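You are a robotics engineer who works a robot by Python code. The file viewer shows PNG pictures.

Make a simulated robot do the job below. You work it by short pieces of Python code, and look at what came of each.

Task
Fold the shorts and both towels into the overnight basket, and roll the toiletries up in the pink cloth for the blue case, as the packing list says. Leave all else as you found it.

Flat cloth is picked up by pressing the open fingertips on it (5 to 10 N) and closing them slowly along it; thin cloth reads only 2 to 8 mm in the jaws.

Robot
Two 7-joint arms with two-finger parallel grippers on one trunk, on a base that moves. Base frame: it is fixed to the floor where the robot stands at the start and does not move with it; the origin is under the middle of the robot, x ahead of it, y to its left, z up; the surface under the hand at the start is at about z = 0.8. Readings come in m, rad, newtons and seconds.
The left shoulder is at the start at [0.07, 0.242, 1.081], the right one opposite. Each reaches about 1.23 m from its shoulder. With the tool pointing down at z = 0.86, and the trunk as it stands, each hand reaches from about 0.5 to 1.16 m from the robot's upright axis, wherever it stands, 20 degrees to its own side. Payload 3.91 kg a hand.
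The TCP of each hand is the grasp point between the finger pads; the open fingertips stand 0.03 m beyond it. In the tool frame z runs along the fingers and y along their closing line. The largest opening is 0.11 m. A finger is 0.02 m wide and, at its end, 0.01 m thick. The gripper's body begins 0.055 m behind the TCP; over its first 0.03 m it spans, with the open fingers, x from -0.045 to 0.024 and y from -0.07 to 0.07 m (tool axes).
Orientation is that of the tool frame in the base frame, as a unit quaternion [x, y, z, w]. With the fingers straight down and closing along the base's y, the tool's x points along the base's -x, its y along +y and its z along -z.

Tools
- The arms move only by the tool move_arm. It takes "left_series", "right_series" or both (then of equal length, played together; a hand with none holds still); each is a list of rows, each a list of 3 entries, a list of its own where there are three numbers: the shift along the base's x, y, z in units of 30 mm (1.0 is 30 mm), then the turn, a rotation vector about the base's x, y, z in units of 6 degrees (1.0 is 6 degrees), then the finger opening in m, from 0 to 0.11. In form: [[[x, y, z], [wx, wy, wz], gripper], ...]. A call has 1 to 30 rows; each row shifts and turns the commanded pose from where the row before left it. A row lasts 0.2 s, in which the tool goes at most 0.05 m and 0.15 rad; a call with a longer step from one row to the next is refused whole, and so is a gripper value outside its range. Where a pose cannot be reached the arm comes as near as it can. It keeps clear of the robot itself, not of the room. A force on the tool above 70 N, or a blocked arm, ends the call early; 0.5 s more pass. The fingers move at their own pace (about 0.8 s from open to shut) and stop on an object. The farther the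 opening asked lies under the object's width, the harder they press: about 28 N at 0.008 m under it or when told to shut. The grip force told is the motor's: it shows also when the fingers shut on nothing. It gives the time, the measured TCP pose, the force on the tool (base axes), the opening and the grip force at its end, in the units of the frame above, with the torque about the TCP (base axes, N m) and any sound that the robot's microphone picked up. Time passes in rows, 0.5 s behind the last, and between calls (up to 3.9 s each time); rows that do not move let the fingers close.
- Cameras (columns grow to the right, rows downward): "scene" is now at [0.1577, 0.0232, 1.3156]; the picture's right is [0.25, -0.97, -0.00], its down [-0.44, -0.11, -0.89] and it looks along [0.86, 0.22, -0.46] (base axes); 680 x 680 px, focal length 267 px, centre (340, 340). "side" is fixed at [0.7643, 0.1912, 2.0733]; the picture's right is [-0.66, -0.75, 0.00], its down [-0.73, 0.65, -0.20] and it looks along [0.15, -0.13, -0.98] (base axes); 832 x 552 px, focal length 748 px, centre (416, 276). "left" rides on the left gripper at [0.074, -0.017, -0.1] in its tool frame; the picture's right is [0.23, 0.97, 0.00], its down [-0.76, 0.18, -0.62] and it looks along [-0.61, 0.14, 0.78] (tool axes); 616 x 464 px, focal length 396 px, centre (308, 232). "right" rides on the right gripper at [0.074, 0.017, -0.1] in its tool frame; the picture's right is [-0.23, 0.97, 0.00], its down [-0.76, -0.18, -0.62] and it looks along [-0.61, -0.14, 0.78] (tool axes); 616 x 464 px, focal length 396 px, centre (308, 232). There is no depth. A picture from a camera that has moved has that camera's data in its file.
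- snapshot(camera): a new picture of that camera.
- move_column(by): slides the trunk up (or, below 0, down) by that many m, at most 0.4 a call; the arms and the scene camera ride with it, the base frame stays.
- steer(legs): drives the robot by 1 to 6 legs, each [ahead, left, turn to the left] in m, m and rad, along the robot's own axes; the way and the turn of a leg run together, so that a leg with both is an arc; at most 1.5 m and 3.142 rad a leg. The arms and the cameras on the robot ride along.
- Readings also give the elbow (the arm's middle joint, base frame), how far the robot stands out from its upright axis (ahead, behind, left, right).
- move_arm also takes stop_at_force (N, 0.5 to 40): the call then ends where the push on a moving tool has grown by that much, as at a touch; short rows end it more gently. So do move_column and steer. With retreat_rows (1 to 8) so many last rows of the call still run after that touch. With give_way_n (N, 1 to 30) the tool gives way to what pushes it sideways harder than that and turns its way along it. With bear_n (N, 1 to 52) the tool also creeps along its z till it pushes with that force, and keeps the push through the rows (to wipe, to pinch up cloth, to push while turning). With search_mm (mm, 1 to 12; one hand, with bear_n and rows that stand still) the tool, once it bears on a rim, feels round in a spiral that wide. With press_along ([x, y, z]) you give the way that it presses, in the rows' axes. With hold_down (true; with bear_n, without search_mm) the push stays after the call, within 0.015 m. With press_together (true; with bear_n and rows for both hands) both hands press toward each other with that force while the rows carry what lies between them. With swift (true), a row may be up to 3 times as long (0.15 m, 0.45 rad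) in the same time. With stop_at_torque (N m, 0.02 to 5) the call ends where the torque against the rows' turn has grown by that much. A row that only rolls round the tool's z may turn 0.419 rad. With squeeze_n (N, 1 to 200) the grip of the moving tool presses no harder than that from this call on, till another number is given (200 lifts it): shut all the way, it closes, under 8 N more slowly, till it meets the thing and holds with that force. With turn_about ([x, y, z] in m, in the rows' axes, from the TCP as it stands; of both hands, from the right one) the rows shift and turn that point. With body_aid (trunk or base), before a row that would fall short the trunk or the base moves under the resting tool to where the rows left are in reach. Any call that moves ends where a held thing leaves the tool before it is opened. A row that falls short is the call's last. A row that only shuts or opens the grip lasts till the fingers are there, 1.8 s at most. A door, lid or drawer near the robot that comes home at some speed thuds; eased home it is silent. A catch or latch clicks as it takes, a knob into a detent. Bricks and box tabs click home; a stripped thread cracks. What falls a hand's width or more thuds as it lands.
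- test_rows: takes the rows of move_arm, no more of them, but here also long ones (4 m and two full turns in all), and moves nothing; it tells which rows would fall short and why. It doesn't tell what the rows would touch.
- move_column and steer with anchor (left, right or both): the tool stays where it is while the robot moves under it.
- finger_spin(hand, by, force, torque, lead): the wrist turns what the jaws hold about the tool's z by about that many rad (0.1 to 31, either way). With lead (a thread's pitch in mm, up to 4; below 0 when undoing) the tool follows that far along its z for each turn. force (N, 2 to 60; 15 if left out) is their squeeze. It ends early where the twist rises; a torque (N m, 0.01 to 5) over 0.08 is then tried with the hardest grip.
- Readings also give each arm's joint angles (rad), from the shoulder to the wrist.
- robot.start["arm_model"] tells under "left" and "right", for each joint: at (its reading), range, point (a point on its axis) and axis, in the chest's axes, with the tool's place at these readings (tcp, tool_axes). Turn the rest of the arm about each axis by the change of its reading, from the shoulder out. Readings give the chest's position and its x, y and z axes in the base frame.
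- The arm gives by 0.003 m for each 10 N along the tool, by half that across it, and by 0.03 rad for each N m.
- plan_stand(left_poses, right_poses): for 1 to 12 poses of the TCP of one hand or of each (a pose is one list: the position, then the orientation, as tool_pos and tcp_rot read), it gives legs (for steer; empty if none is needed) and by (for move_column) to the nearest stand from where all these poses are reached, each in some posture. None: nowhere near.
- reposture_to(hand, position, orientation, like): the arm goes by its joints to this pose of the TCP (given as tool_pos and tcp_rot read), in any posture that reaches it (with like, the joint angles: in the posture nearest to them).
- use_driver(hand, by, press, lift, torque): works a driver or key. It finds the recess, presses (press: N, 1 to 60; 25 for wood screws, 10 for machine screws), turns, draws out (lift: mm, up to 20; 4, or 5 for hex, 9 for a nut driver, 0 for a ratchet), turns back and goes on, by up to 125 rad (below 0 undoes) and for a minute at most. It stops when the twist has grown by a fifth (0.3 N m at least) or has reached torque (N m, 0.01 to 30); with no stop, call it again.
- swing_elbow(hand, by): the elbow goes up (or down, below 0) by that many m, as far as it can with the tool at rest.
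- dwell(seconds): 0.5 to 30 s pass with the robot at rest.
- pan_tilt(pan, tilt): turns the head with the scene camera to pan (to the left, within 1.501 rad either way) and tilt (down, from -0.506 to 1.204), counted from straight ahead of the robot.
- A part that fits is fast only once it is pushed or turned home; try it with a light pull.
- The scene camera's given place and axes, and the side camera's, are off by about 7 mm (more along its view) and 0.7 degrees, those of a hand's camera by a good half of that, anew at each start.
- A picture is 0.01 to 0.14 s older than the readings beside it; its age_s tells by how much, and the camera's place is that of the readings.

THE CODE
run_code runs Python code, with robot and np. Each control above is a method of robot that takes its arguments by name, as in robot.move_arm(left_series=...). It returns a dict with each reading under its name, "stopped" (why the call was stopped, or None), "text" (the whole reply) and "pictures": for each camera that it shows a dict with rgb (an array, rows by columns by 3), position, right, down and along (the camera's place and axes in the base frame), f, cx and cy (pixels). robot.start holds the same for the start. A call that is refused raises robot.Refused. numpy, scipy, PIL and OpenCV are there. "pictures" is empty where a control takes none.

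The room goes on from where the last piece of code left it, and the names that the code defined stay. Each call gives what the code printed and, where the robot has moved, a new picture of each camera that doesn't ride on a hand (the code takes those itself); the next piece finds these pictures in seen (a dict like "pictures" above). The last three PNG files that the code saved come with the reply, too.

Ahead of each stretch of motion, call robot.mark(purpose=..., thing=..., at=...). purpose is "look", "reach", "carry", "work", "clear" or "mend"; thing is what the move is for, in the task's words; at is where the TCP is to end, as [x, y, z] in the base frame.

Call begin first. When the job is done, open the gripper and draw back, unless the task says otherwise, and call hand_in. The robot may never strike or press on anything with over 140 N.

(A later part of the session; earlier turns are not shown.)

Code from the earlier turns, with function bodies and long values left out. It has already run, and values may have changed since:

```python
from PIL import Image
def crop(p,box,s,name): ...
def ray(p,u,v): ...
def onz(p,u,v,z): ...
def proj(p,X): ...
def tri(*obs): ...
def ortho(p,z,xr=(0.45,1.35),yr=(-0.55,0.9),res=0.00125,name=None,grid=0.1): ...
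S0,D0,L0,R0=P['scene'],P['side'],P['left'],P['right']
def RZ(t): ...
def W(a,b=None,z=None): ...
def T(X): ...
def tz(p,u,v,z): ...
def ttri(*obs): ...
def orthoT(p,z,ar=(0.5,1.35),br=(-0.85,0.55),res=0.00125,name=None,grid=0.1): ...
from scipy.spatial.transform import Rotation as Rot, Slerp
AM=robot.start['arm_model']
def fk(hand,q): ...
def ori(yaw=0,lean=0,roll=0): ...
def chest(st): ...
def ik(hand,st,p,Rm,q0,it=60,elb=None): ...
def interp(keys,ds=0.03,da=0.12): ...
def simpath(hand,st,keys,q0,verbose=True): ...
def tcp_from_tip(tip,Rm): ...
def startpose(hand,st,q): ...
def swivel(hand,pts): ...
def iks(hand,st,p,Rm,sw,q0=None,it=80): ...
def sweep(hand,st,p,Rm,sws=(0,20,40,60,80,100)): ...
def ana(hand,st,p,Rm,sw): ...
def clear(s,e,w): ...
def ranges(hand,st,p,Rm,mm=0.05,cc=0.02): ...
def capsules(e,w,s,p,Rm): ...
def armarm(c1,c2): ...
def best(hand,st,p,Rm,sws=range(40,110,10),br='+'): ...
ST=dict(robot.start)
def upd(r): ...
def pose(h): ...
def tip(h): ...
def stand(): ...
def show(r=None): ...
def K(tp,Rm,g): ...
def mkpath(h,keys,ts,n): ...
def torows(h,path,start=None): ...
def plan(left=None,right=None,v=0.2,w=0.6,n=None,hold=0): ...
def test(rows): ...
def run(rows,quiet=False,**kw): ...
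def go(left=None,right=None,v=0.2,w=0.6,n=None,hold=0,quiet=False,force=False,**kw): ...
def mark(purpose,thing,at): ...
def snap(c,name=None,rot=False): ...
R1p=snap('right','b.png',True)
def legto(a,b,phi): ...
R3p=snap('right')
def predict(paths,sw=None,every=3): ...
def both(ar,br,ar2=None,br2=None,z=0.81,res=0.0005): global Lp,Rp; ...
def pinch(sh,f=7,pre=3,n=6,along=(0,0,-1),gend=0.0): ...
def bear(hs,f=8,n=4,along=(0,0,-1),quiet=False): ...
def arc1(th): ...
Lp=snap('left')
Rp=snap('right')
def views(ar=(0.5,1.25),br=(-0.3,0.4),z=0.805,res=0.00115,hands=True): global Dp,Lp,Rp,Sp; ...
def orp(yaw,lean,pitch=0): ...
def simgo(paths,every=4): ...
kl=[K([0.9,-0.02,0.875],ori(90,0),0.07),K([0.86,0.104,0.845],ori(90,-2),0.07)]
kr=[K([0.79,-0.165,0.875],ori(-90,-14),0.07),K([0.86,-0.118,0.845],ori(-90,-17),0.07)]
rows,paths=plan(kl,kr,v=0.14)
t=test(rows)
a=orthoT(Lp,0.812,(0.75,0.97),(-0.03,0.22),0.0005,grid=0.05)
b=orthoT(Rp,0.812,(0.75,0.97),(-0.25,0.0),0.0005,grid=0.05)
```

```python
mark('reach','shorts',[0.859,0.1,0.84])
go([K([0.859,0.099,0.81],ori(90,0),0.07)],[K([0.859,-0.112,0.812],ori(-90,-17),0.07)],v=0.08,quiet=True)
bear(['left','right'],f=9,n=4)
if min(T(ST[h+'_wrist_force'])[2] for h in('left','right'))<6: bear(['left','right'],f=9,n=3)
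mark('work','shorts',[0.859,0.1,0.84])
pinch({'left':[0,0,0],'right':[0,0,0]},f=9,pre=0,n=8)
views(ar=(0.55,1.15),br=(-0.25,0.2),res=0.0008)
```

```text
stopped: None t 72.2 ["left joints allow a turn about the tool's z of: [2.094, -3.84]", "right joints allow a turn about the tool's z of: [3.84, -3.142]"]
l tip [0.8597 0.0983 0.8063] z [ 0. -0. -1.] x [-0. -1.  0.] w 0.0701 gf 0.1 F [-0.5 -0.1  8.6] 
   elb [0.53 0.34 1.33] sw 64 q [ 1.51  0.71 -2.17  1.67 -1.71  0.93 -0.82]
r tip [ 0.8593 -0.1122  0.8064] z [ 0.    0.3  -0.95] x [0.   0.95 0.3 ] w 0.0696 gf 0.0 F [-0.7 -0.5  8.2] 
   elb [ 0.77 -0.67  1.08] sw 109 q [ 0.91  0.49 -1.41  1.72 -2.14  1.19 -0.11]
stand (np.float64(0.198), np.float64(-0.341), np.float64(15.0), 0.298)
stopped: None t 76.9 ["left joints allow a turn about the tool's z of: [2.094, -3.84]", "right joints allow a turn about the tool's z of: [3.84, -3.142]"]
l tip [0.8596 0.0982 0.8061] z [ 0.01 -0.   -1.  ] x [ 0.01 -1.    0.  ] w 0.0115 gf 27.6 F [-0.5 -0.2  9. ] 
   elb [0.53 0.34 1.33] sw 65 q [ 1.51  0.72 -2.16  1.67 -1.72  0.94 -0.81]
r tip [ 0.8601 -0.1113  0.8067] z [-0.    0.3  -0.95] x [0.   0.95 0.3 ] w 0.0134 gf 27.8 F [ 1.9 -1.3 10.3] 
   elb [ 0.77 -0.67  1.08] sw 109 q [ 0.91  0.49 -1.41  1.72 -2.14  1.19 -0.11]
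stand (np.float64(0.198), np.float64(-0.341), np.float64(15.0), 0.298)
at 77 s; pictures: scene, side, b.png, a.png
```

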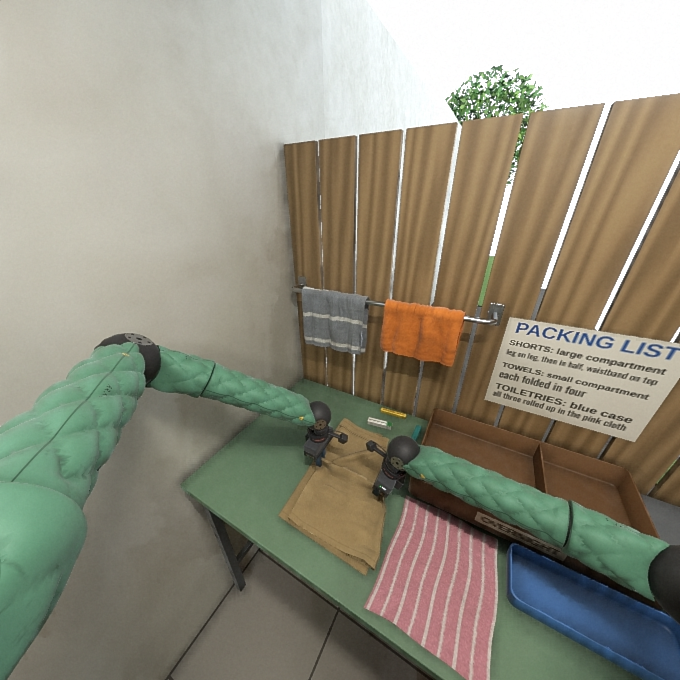

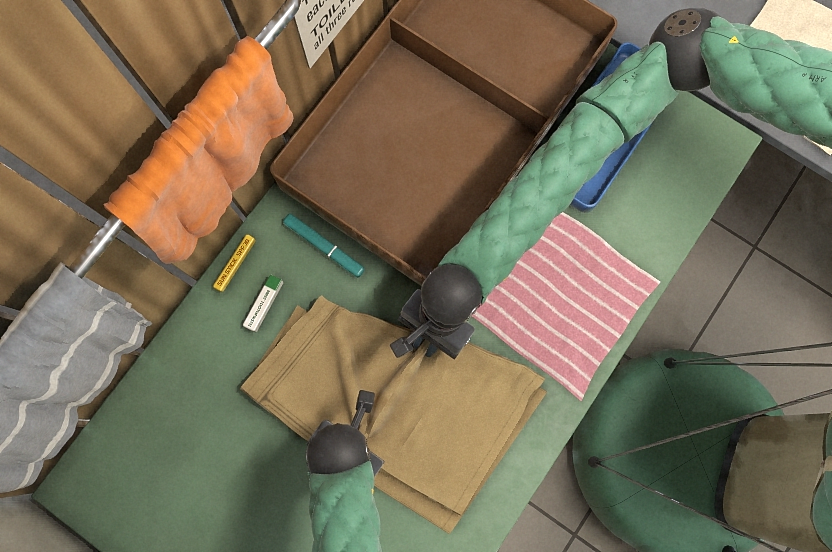

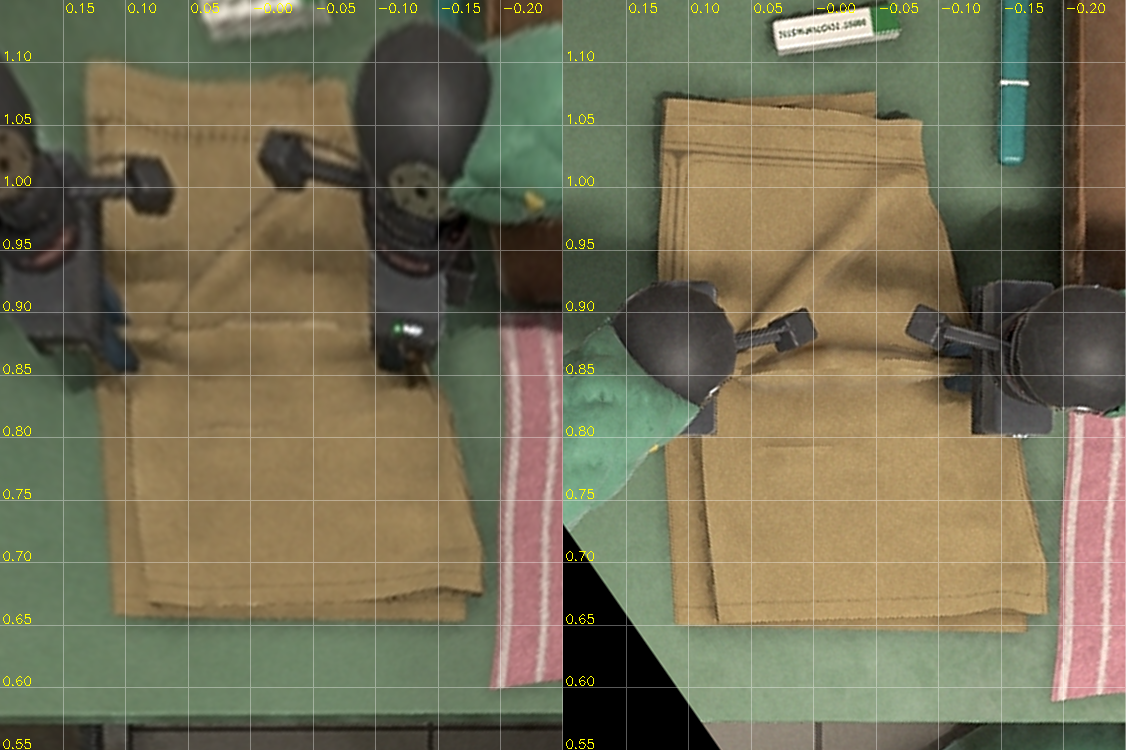

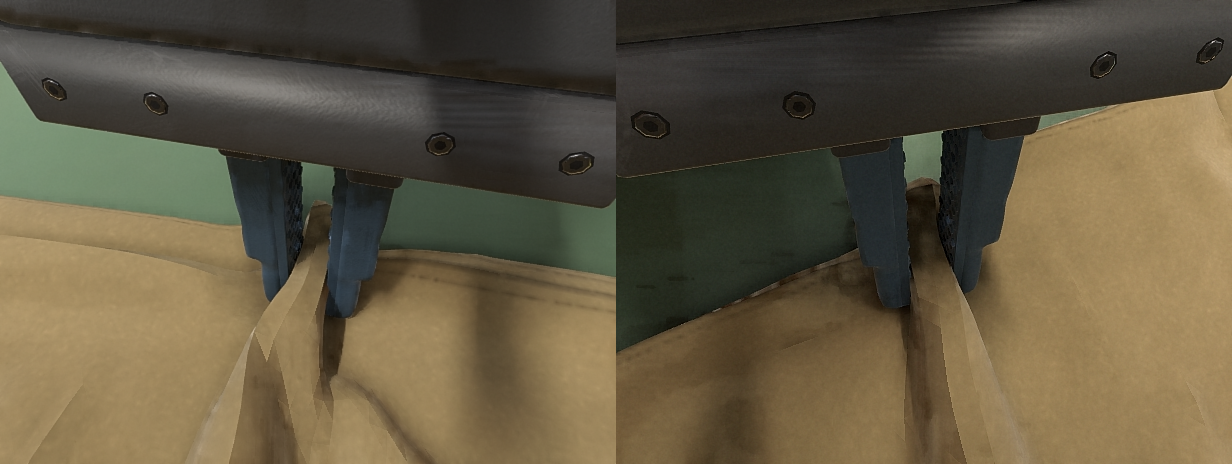

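```python
def pair(a,b,z,pitch=0,g=0,db=0.21,ll=0,lr=-17):
    return K([a,b+db/2,z],orp(90,ll,pitch),g),K([a,b-db/2,z],orp(-90,lr,pitch),g)
ks=[pair(0.87,-0.008,0.88),pair(0.9,-0.025,0.98),pair(0.93,-0.06,1.09),pair(0.97,-0.17,1.15,10),pair(1.03,-0.33,1.15,25),pair(1.15,-0.345,1.07,42),pair(1.06,-0.345,0.95,25),pair(0.95,-0.345,0.84,0)]
rows,paths=plan([k[0] for k in ks],[k[1] for k in ks],v=0.15);print(len(rows['left']),test(rows));predict(paths,sw={'left':68},every=3)
print('basket',[tz(D0,u,v,0.805) for u,v in [(285,176),(393,44),(533,127),(432,275)]])
orthoT(D0,0.805,(0.85,1.3),(-0.85,-0.15),0.0006,'a.png',grid=0.05);orthoT(R1p,0.805,(0.85,1.3),(-0.85,-0.15),0.0006,'b.png',grid=0.05);orthoT(R3p,0.893,(0.85,1.3),(-0.85,-0.15),0.0006,'c.png',grid=0.05);
```

```text
35 every row is in reach
 0 | l m0.47 e[0.52 0.35 1.32] c0.04 | r m0.75 e[ 0.78 -0.67  1.09] c0.16 aa 0.04
 3 | l m0.46 e[0.52 0.35 1.36] c0.03 | r m0.74 e[ 0.79 -0.67  1.11] c0.21 aa 0.04
 6 | l m0.46 e[0.53 0.35 1.4 ] c0.04 | r m0.66 e[ 0.81 -0.68  1.15] c0.25 aa 0.04
 9 | l m0.47 e[0.54 0.33 1.46] c0.05 | r m0.57 e[ 0.82 -0.7   1.19] c0.29 aa 0.04
12 | l m0.51 e[0.56 0.31 1.5 ] c0.08 | r m0.51 e[ 0.82 -0.74  1.23] c0.33 aa 0.04
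15 | l m0.56 e[0.6  0.26 1.51] c0.13 | r m0.52 e[ 0.78 -0.83  1.23] c0.33 aa 0.04
18 | l m0.61 e[0.66 0.18 1.5 ] c0.20 | r m0.47 e[ 0.71 -0.92  1.22] c0.32 aa 0.04
21 | l m0.59 e[0.69 0.14 1.46] c0.25 | r m0.61 e[ 0.7  -0.91  1.2 ] c0.30 aa 0.04
24 | l m0.56 e[0.71 0.12 1.41] c0.27 | r m0.55 e[ 0.69 -0.9   1.17] c0.27 aa 0.04
27 | l m0.52 e[0.71 0.12 1.38] c0.26 | r m0.62 e[ 0.66 -0.91  1.13] c0.23 aa 0.04
30 | l m0.49 e[0.71 0.12 1.35] c0.24 | r m0.67 e[ 0.65 -0.91  1.11] c0.21 aa 0.04
33 | l m0.47 e[0.71 0.11 1.33] c0.20 | r m0.69 e[ 0.64 -0.9   1.1 ] c0.19 aa 0.04
34 | l m0.47 e[0.71 0.11 1.32] c0.19 | r m0.70 e[ 0.63 -0.9   1.09] c0.18 aa 0.04
basket [array([ 1.2334, -0.2234,  0.805 ]), array([ 1.2236, -0.5431,  0.805 ]), array([ 0.9216, -0.5541,  0.805 ]), array([ 0.9161, -0.225 ,  0.805 ])]
at 77 s; pictures: scene, side, a.png, b.png, c.png
```

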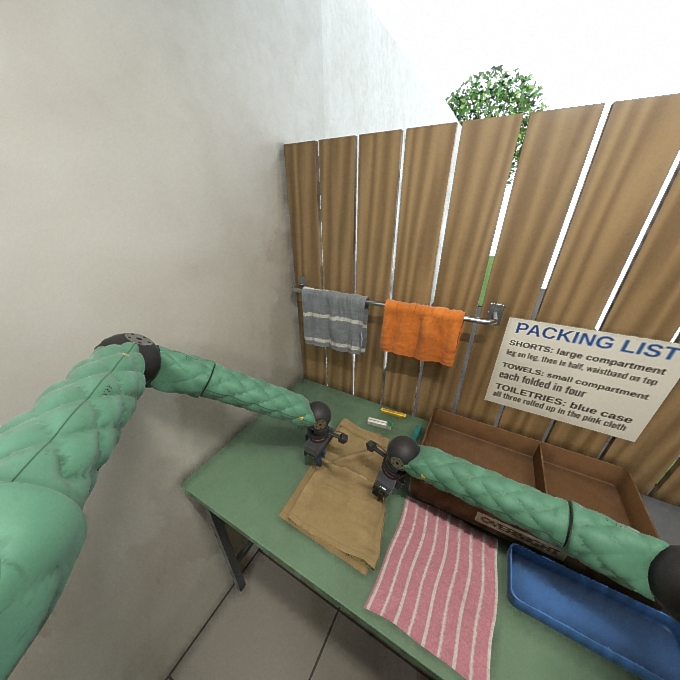

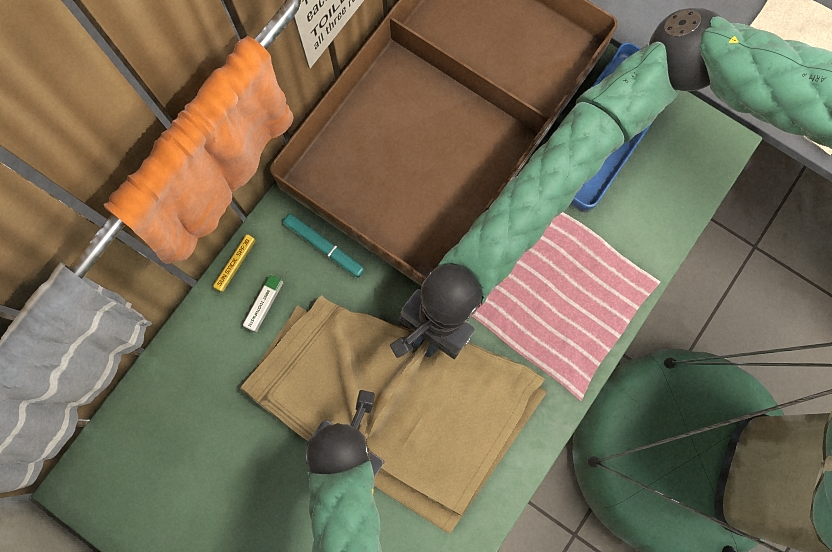

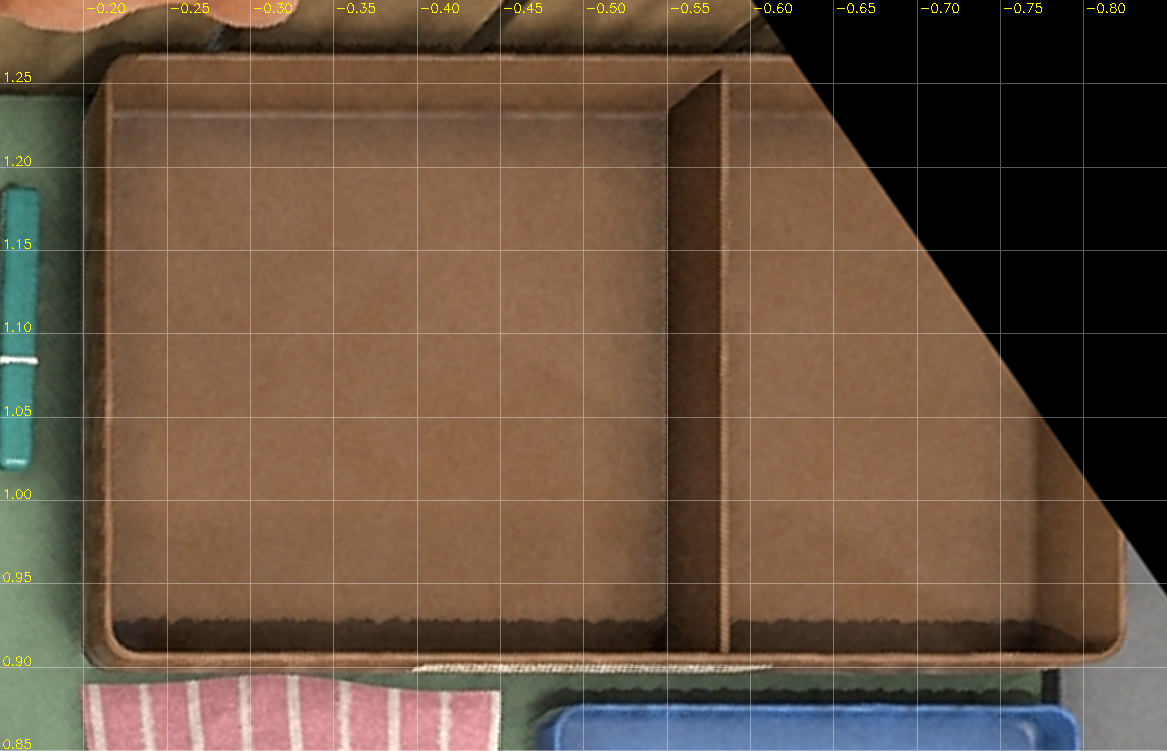

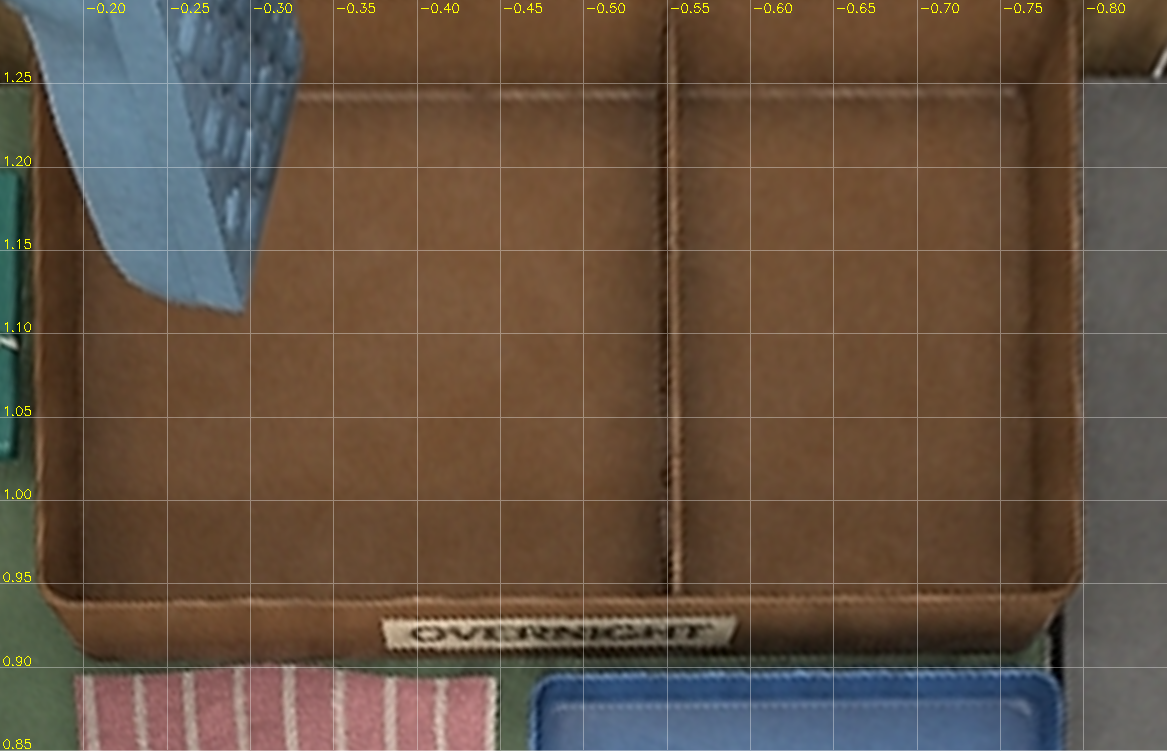

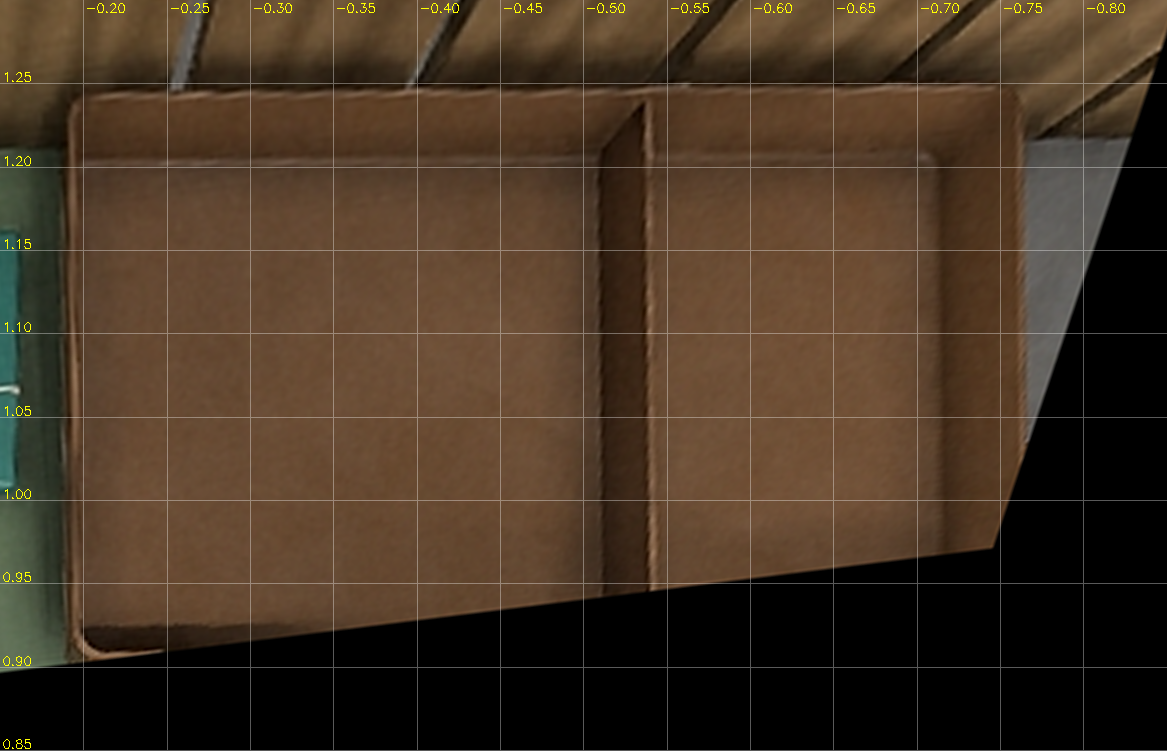

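```python
ks=[pair(0.87,-0.008,0.88),pair(0.9,-0.025,0.98),pair(0.925,-0.055,1.085),pair(0.96,-0.17,1.145,10),pair(1.02,-0.31,1.14,25),pair(1.07,-0.348,1.10,33)]
mark('carry','shorts',[1.055,-0.243,1.125])
go([k[0] for k in ks],[k[1] for k in ks],v=0.13)
Sp=snap('scene');Dp=snap('side');crop(Sp,(380,300,640,560),3.5,'b.png');crop(Dp,(240,0,620,300),2.6,'c.png')
Lp=snap('left');Rp=snap('right');Image.fromarray(np.hstack([Lp['rgb'][::-1,::-1],Rp['rgb'][::-1,::-1]])).save('a.png')
```

```text
stopped: None t 83.0 ["left joints allow a turn about the tool's z of: [2.967, -4.014]", "right joints allow a turn about the tool's z of: [4.363, -2.618]"]
l tip [ 1.07   -0.2429  1.096 ] z [ 0.54  0.   -0.84] x [-0. -1. -0.] w 0.0083 gf 25.0 F [ 1.5  2.1 -1.2] 
   elb [0.68 0.15 1.47] sw 67 q [ 1.76  0.26 -1.99  1.67 -2.02  0.99 -0.2 ]
r tip [ 1.0697 -0.4539  1.0961] z [ 0.52  0.3  -0.8 ] x [-0.16  0.96  0.25] w 0.0128 gf 26.2 F [ 0.5  2.  -0.2] 
   elb [ 0.69 -0.95  1.27] sw 98 q [ 1.08  1.12 -1.17  2.01 -2.18  1.09 -0.47]
stand (np.float64(0.198), np.float64(-0.341), np.float64(15.0), 0.301)
at 84 s; pictures: scene, side, b.png, c.png, a.png
```

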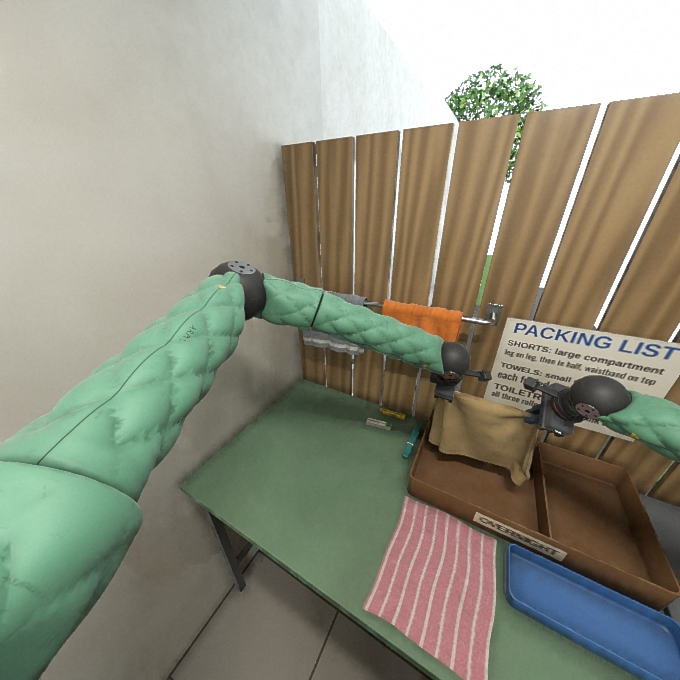

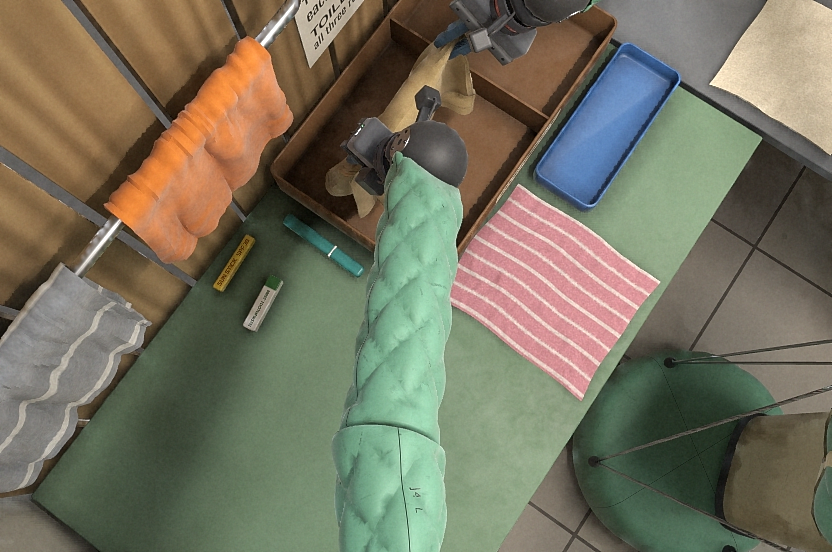

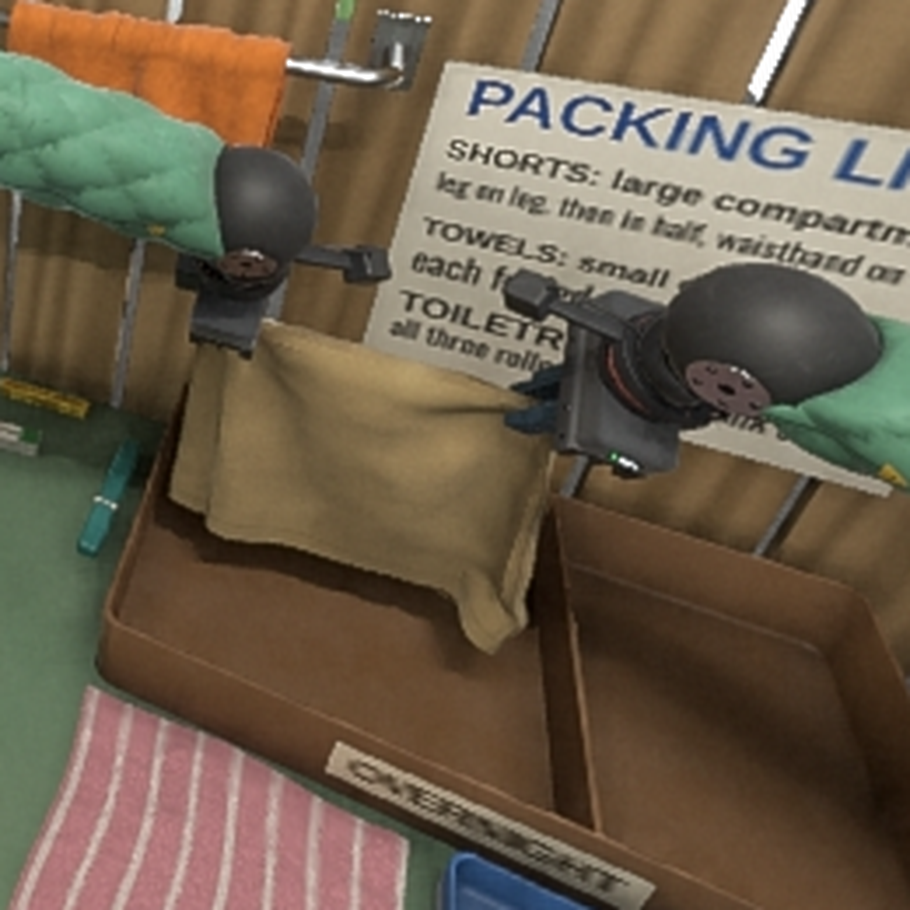

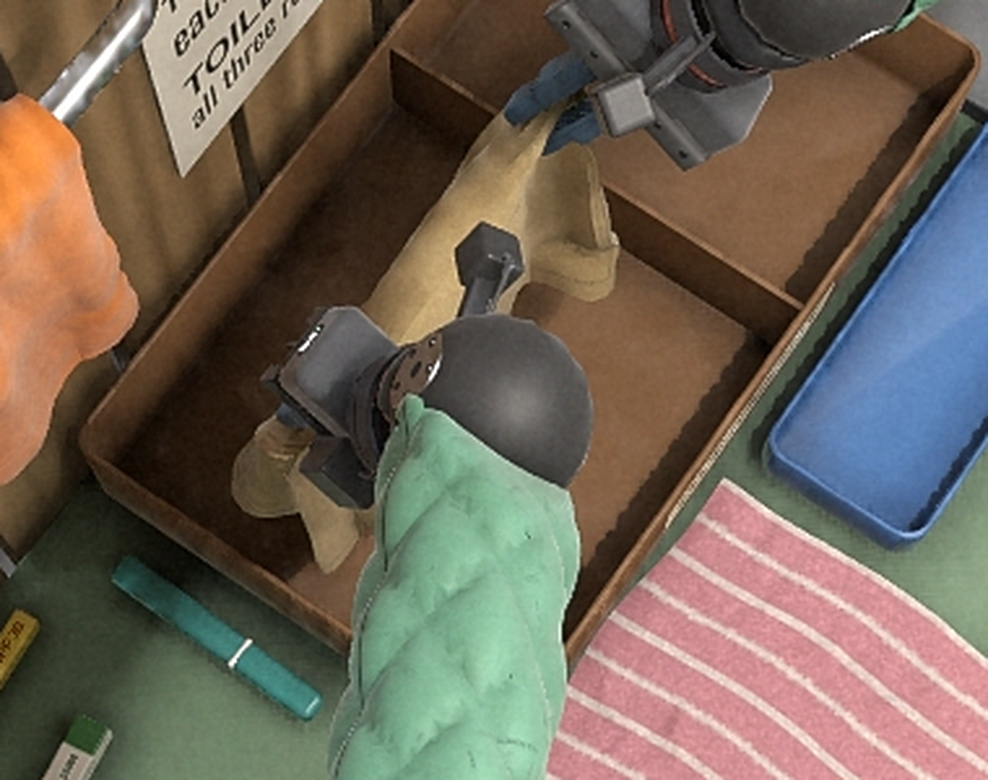

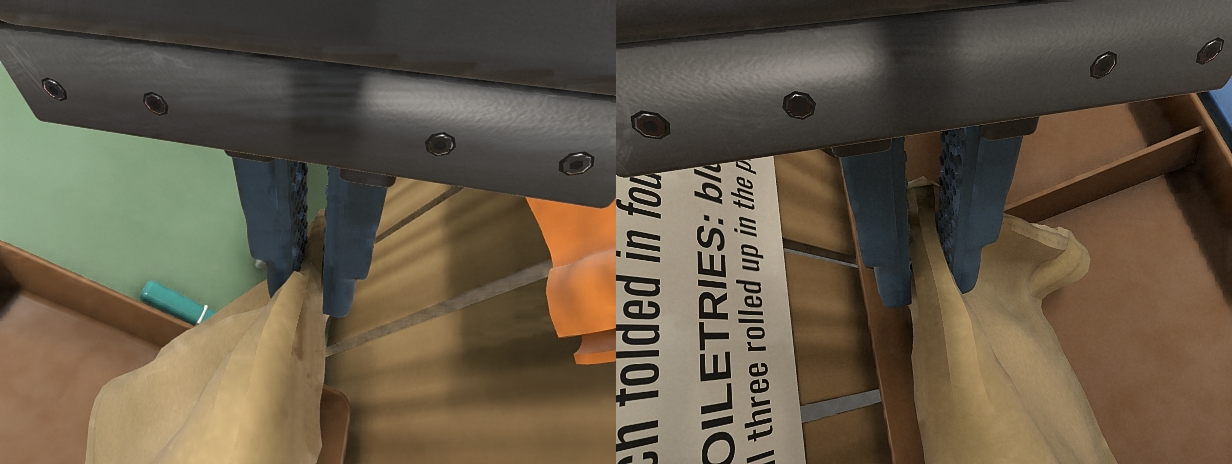

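```python
ks=[pair(1.135,-0.354,1.06,48),pair(1.178,-0.356,1.03,54),pair(1.15,-0.354,0.995,48),pair(1.075,-0.35,0.935,32),pair(1.0,-0.347,0.875,14)]
rows,paths=plan([k[0] for k in ks],[k[1] for k in ks],v=0.1);t=test(rows);print(len(rows['left']),t);predict(paths,every=4)
mark('carry','shorts',[0.993,-0.243,0.905])
if t=='every row is in reach':run(rows)
def look(sb,db,ss=3.5,ds=2.6):
    global Sp,Dp,Lp,Rp
    Sp=snap('scene');Dp=snap('side');crop(Sp,sb,ss,'b.png');crop(Dp,db,ds,'c.png')
    Lp=snap('left');Rp=snap('right');Image.fromarray(np.hstack([Lp['rgb'][::-1,::-1],Rp['rgb'][::-1,::-1]])).save('a.png')
look((380,350,640,580),(240,0,620,300))
```

```text
18 every row is in reach
 0 | l m0.56 e[0.69 0.14 1.46] c0.24 | r m0.54 e[ 0.69 -0.94  1.26] c0.36 aa 0.05
 4 | l m0.43 e[0.71 0.12 1.41] c0.27 | r m0.33 e[ 0.69 -0.93  1.22] c0.32 aa 0.04
 8 | l m0.40 e[0.71 0.1  1.37] c0.27 | r m0.30 e[ 0.69 -0.92  1.2 ] c0.26 aa 0.04
12 | l m0.48 e[0.71 0.12 1.36] c0.24 | r m0.55 e[ 0.68 -0.92  1.18] c0.24 aa 0.04
16 | l m0.47 e[0.71 0.12 1.35] c0.22 | r m0.67 e[ 0.67 -0.92  1.17] c0.21 aa 0.04
17 | l m0.47 e[0.71 0.12 1.34] c0.21 | r m0.67 e[ 0.67 -0.92  1.17] c0.20 aa 0.04
stopped: None t 88.8 ["left joints allow a turn about the tool's z of: [2.618, -4.014]", "right joints allow a turn about the tool's z of: [4.363, -2.618]"]
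l tip [ 0.9991 -0.2418  0.8749] z [ 0.24 -0.   -0.97] x [-0. -1.  0.] w 0.0078 gf 23.5 F [ 0.9  0.9 -0.4] 
   elb [0.7  0.13 1.35] sw 68 q [ 1.54  0.2  -2.08  1.55 -1.87  0.95 -0.33]
r tip [ 0.9996 -0.4515  0.8748] z [ 0.23  0.28 -0.93] x [-0.06  0.96  0.28] w 0.0106 gf 27.3 F [ 0.2  1.4 -0.2] 
   elb [ 0.68 -0.93  1.2 ] sw 93 q [ 0.91  1.05 -1.3   1.88 -2.08  1.   -0.48]
stand (np.float64(0.198), np.float64(-0.341), np.float64(15.0), 0.3)
at 90 s; pictures: scene, side, b.png, c.png, a.png
```

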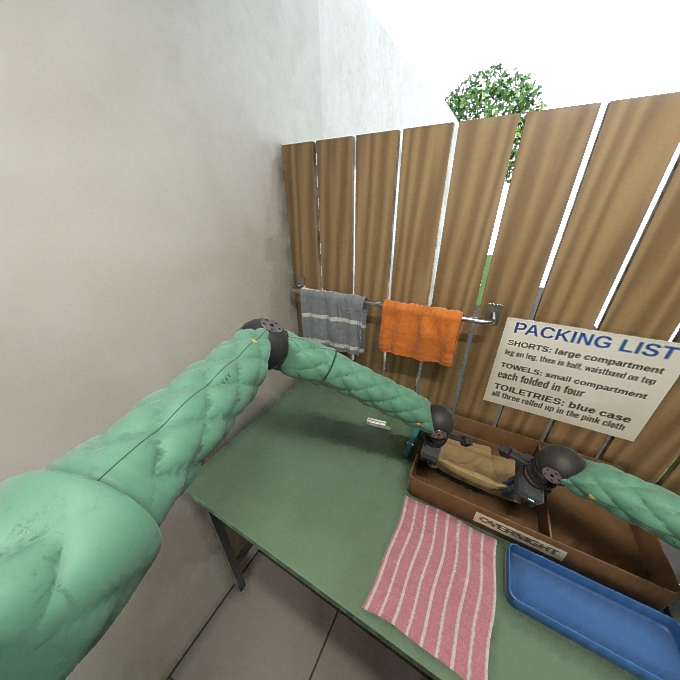

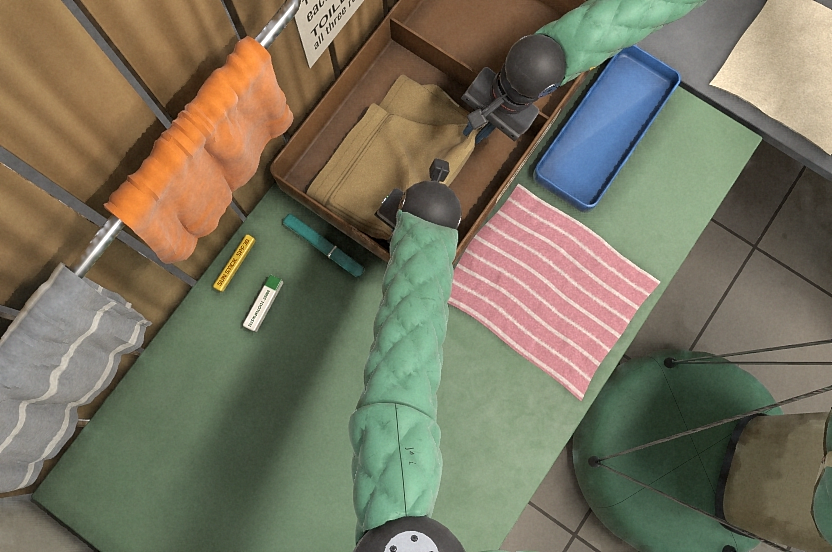

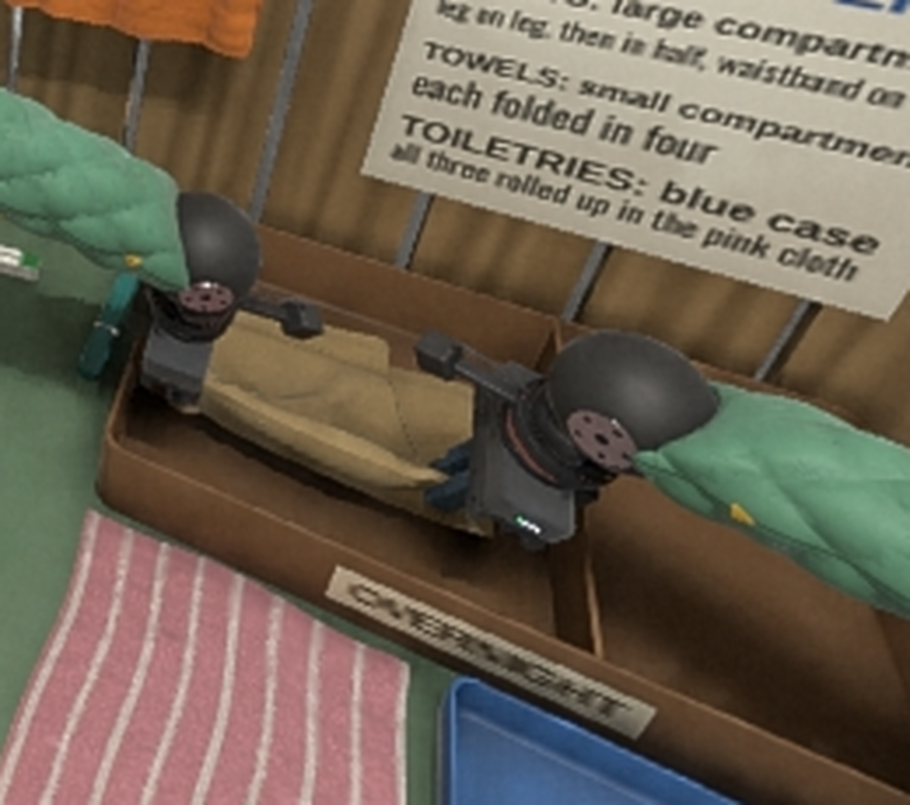

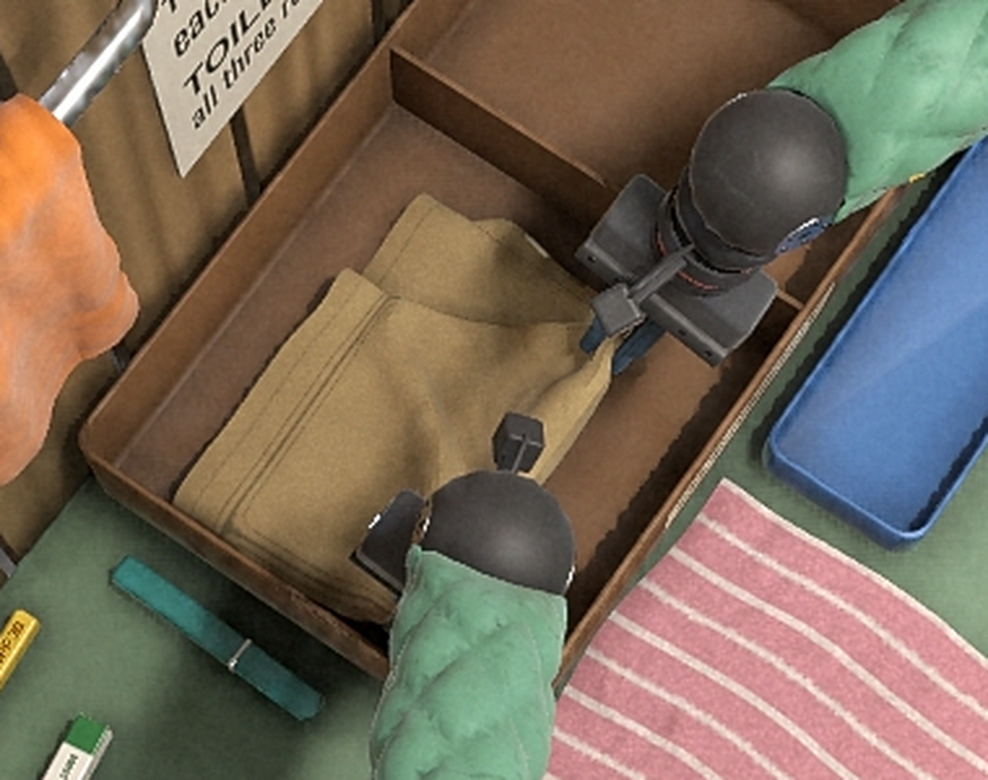

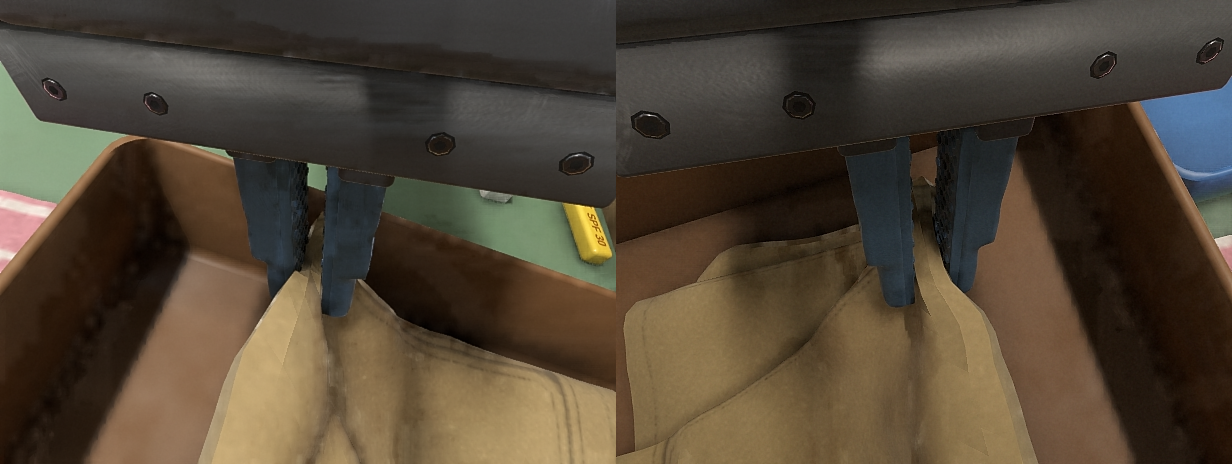

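```python
mark('carry','shorts',[0.95,-0.245,0.868])
ks=[pair(0.972,-0.349,0.852,12),pair(0.952,-0.35,0.838,8)]
go([k[0] for k in ks],[k[1] for k in ks],v=0.07,quiet=True)
mark('clear','shorts',[0.95,-0.245,0.96])
ks=[pair(0.955,-0.35,0.838,8,0.035),pair(0.948,-0.35,0.852,8,0.035),pair(0.94,-0.35,0.94,8,0.035,db=0.23)]
go([k[0] for k in ks],[k[1] for k in ks],v=0.08,w=0.6,n=10) if False else None
rows,_=plan([pair(0.955,-0.35,0.838,8,0.035)[0]],[pair(0.955,-0.35,0.838,8,0.035)[1]],n=3,hold=1);run(rows,quiet=True)
go([k[0] for k in ks[1:]],[k[1] for k in ks[1:]],v=0.1)
look((380,350,640,580),(240,0,620,300))
```

```text
stopped: None t 94.4 ["left joints allow a turn about the tool's z of: [2.618, -3.491]", "right joints allow a turn about the tool's z of: [3.491, -2.618]"]
l tip [ 0.9401 -0.2354  0.9398] z [ 0.14  0.   -0.99] x [ 0.01 -1.   -0.  ] w 0.0349 gf 0.1 F [0.3 1.2 0.2] 
   elb [0.69 0.16 1.39] sw 69 q [ 1.62  0.27 -2.05  1.7  -1.75  1.04 -0.32]
r tip [ 0.9398 -0.4657  0.9398] z [ 0.13  0.29 -0.95] x [-0.04  0.96  0.29] w 0.0347 gf 0.0 F [0.2 0.8 0.2] 
   elb [ 0.66 -0.96  1.24] sw 93 q [ 0.94  1.14 -1.28  2.03 -1.94  1.1  -0.45]
stand (np.float64(0.198), np.float64(-0.341), np.float64(15.0), 0.305)
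at 94 s; pictures: scene, side, b.png, c.png, a.png
```

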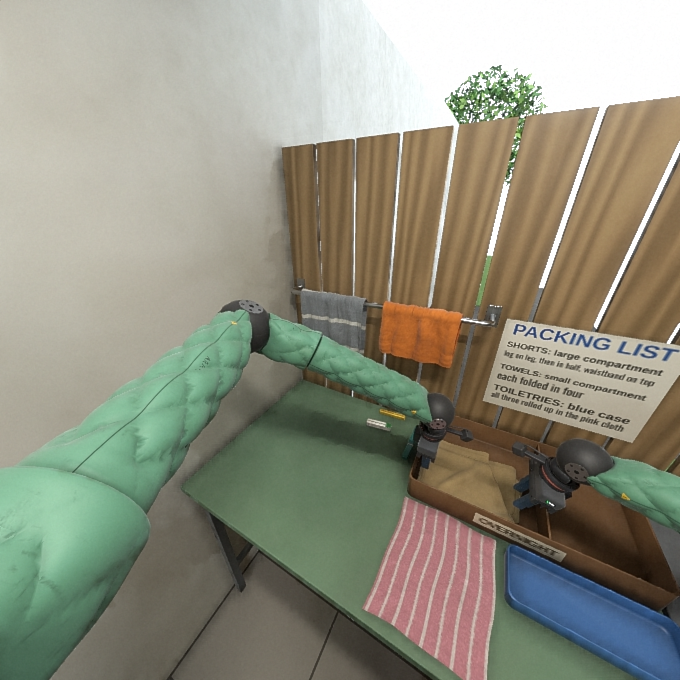

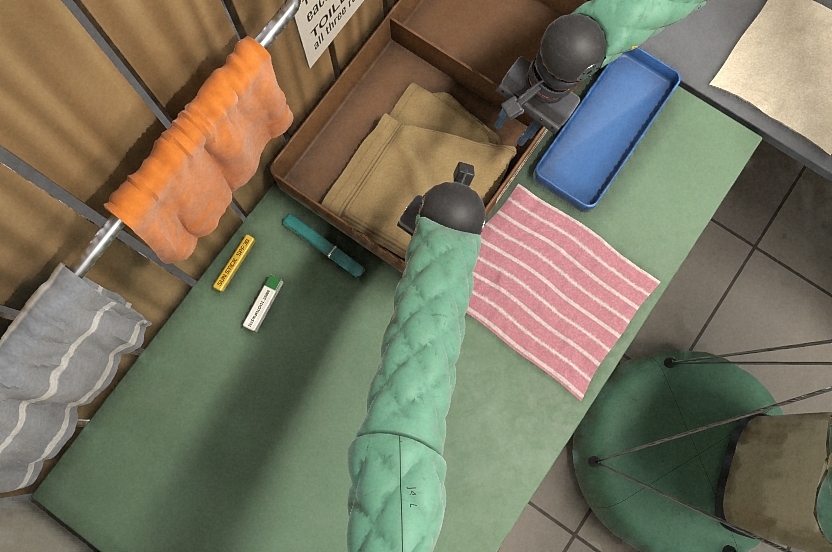

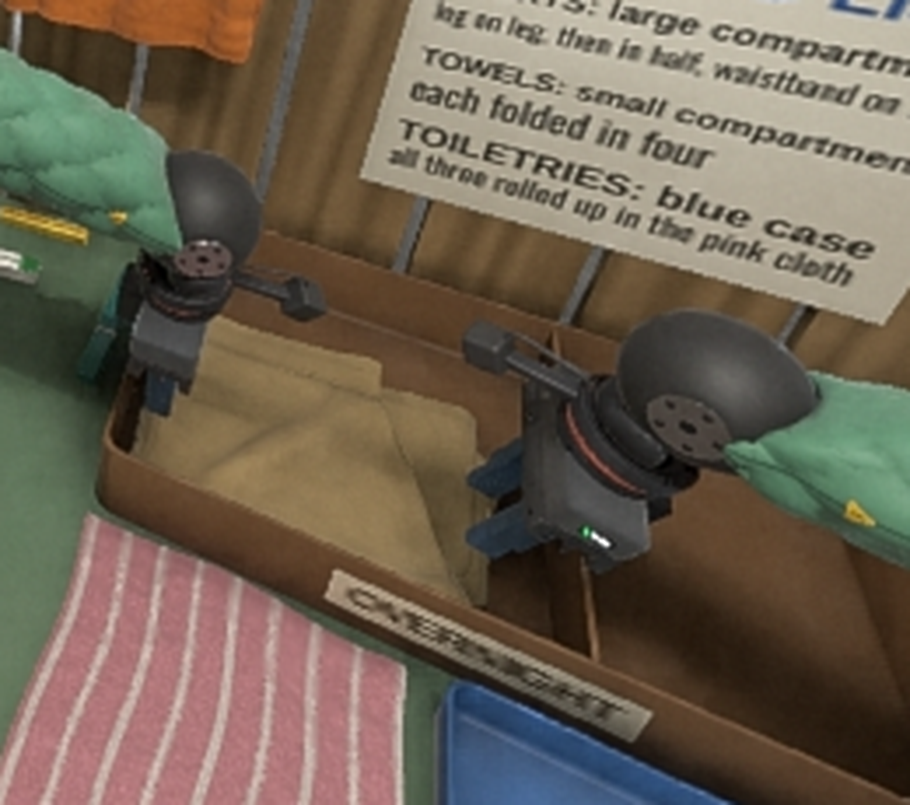

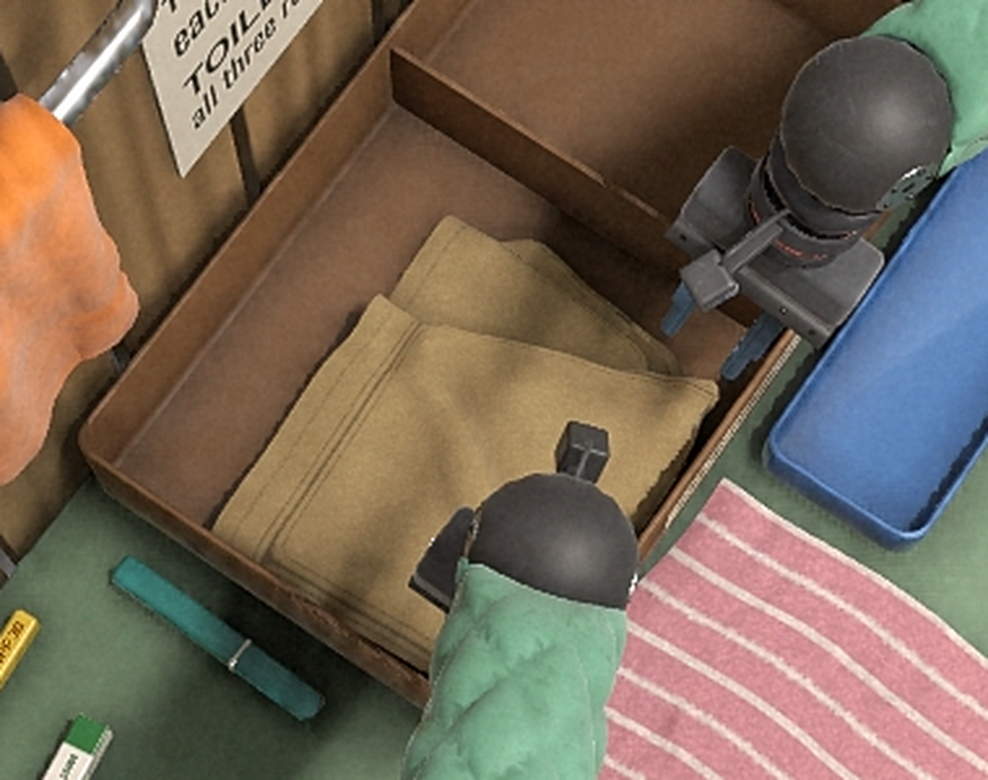

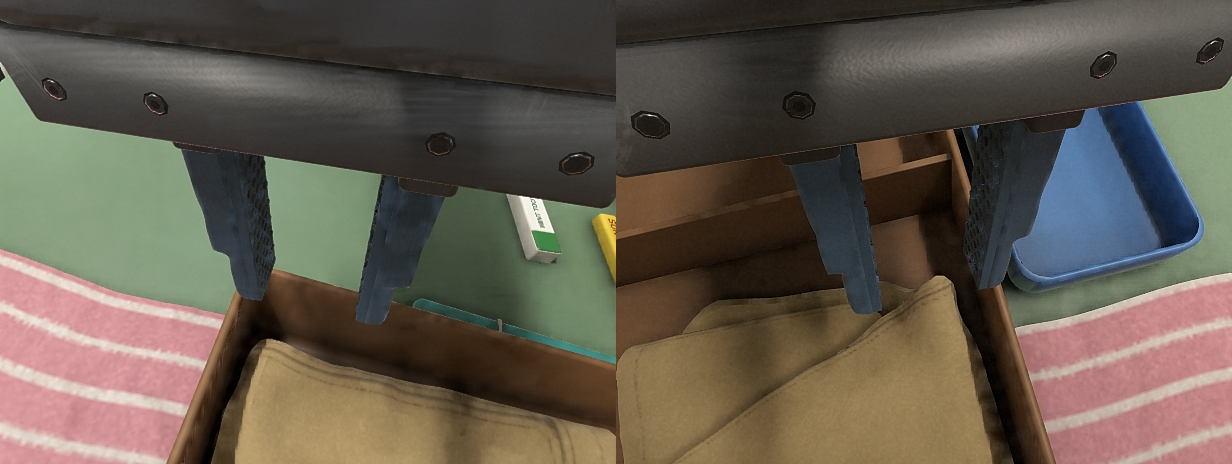

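```python
orthoT(Dp,0.82,(0.87,1.25),(-0.6,-0.17),0.0005,'b.png',grid=0.05);orthoT(Rp,0.815,(0.87,1.25),(-0.6,-0.3),0.0004,'c.png',grid=0.05)
im=Image.fromarray(Rp['rgb'][::-1,::-1]).crop((0,240,380,464)).resize((1140,672),Image.LANCZOS)
from PIL import ImageOps
ImageOps.autocontrast(im).save('a.png')
```

```text
at 94 s; pictures: b.png, c.png, a.png
```

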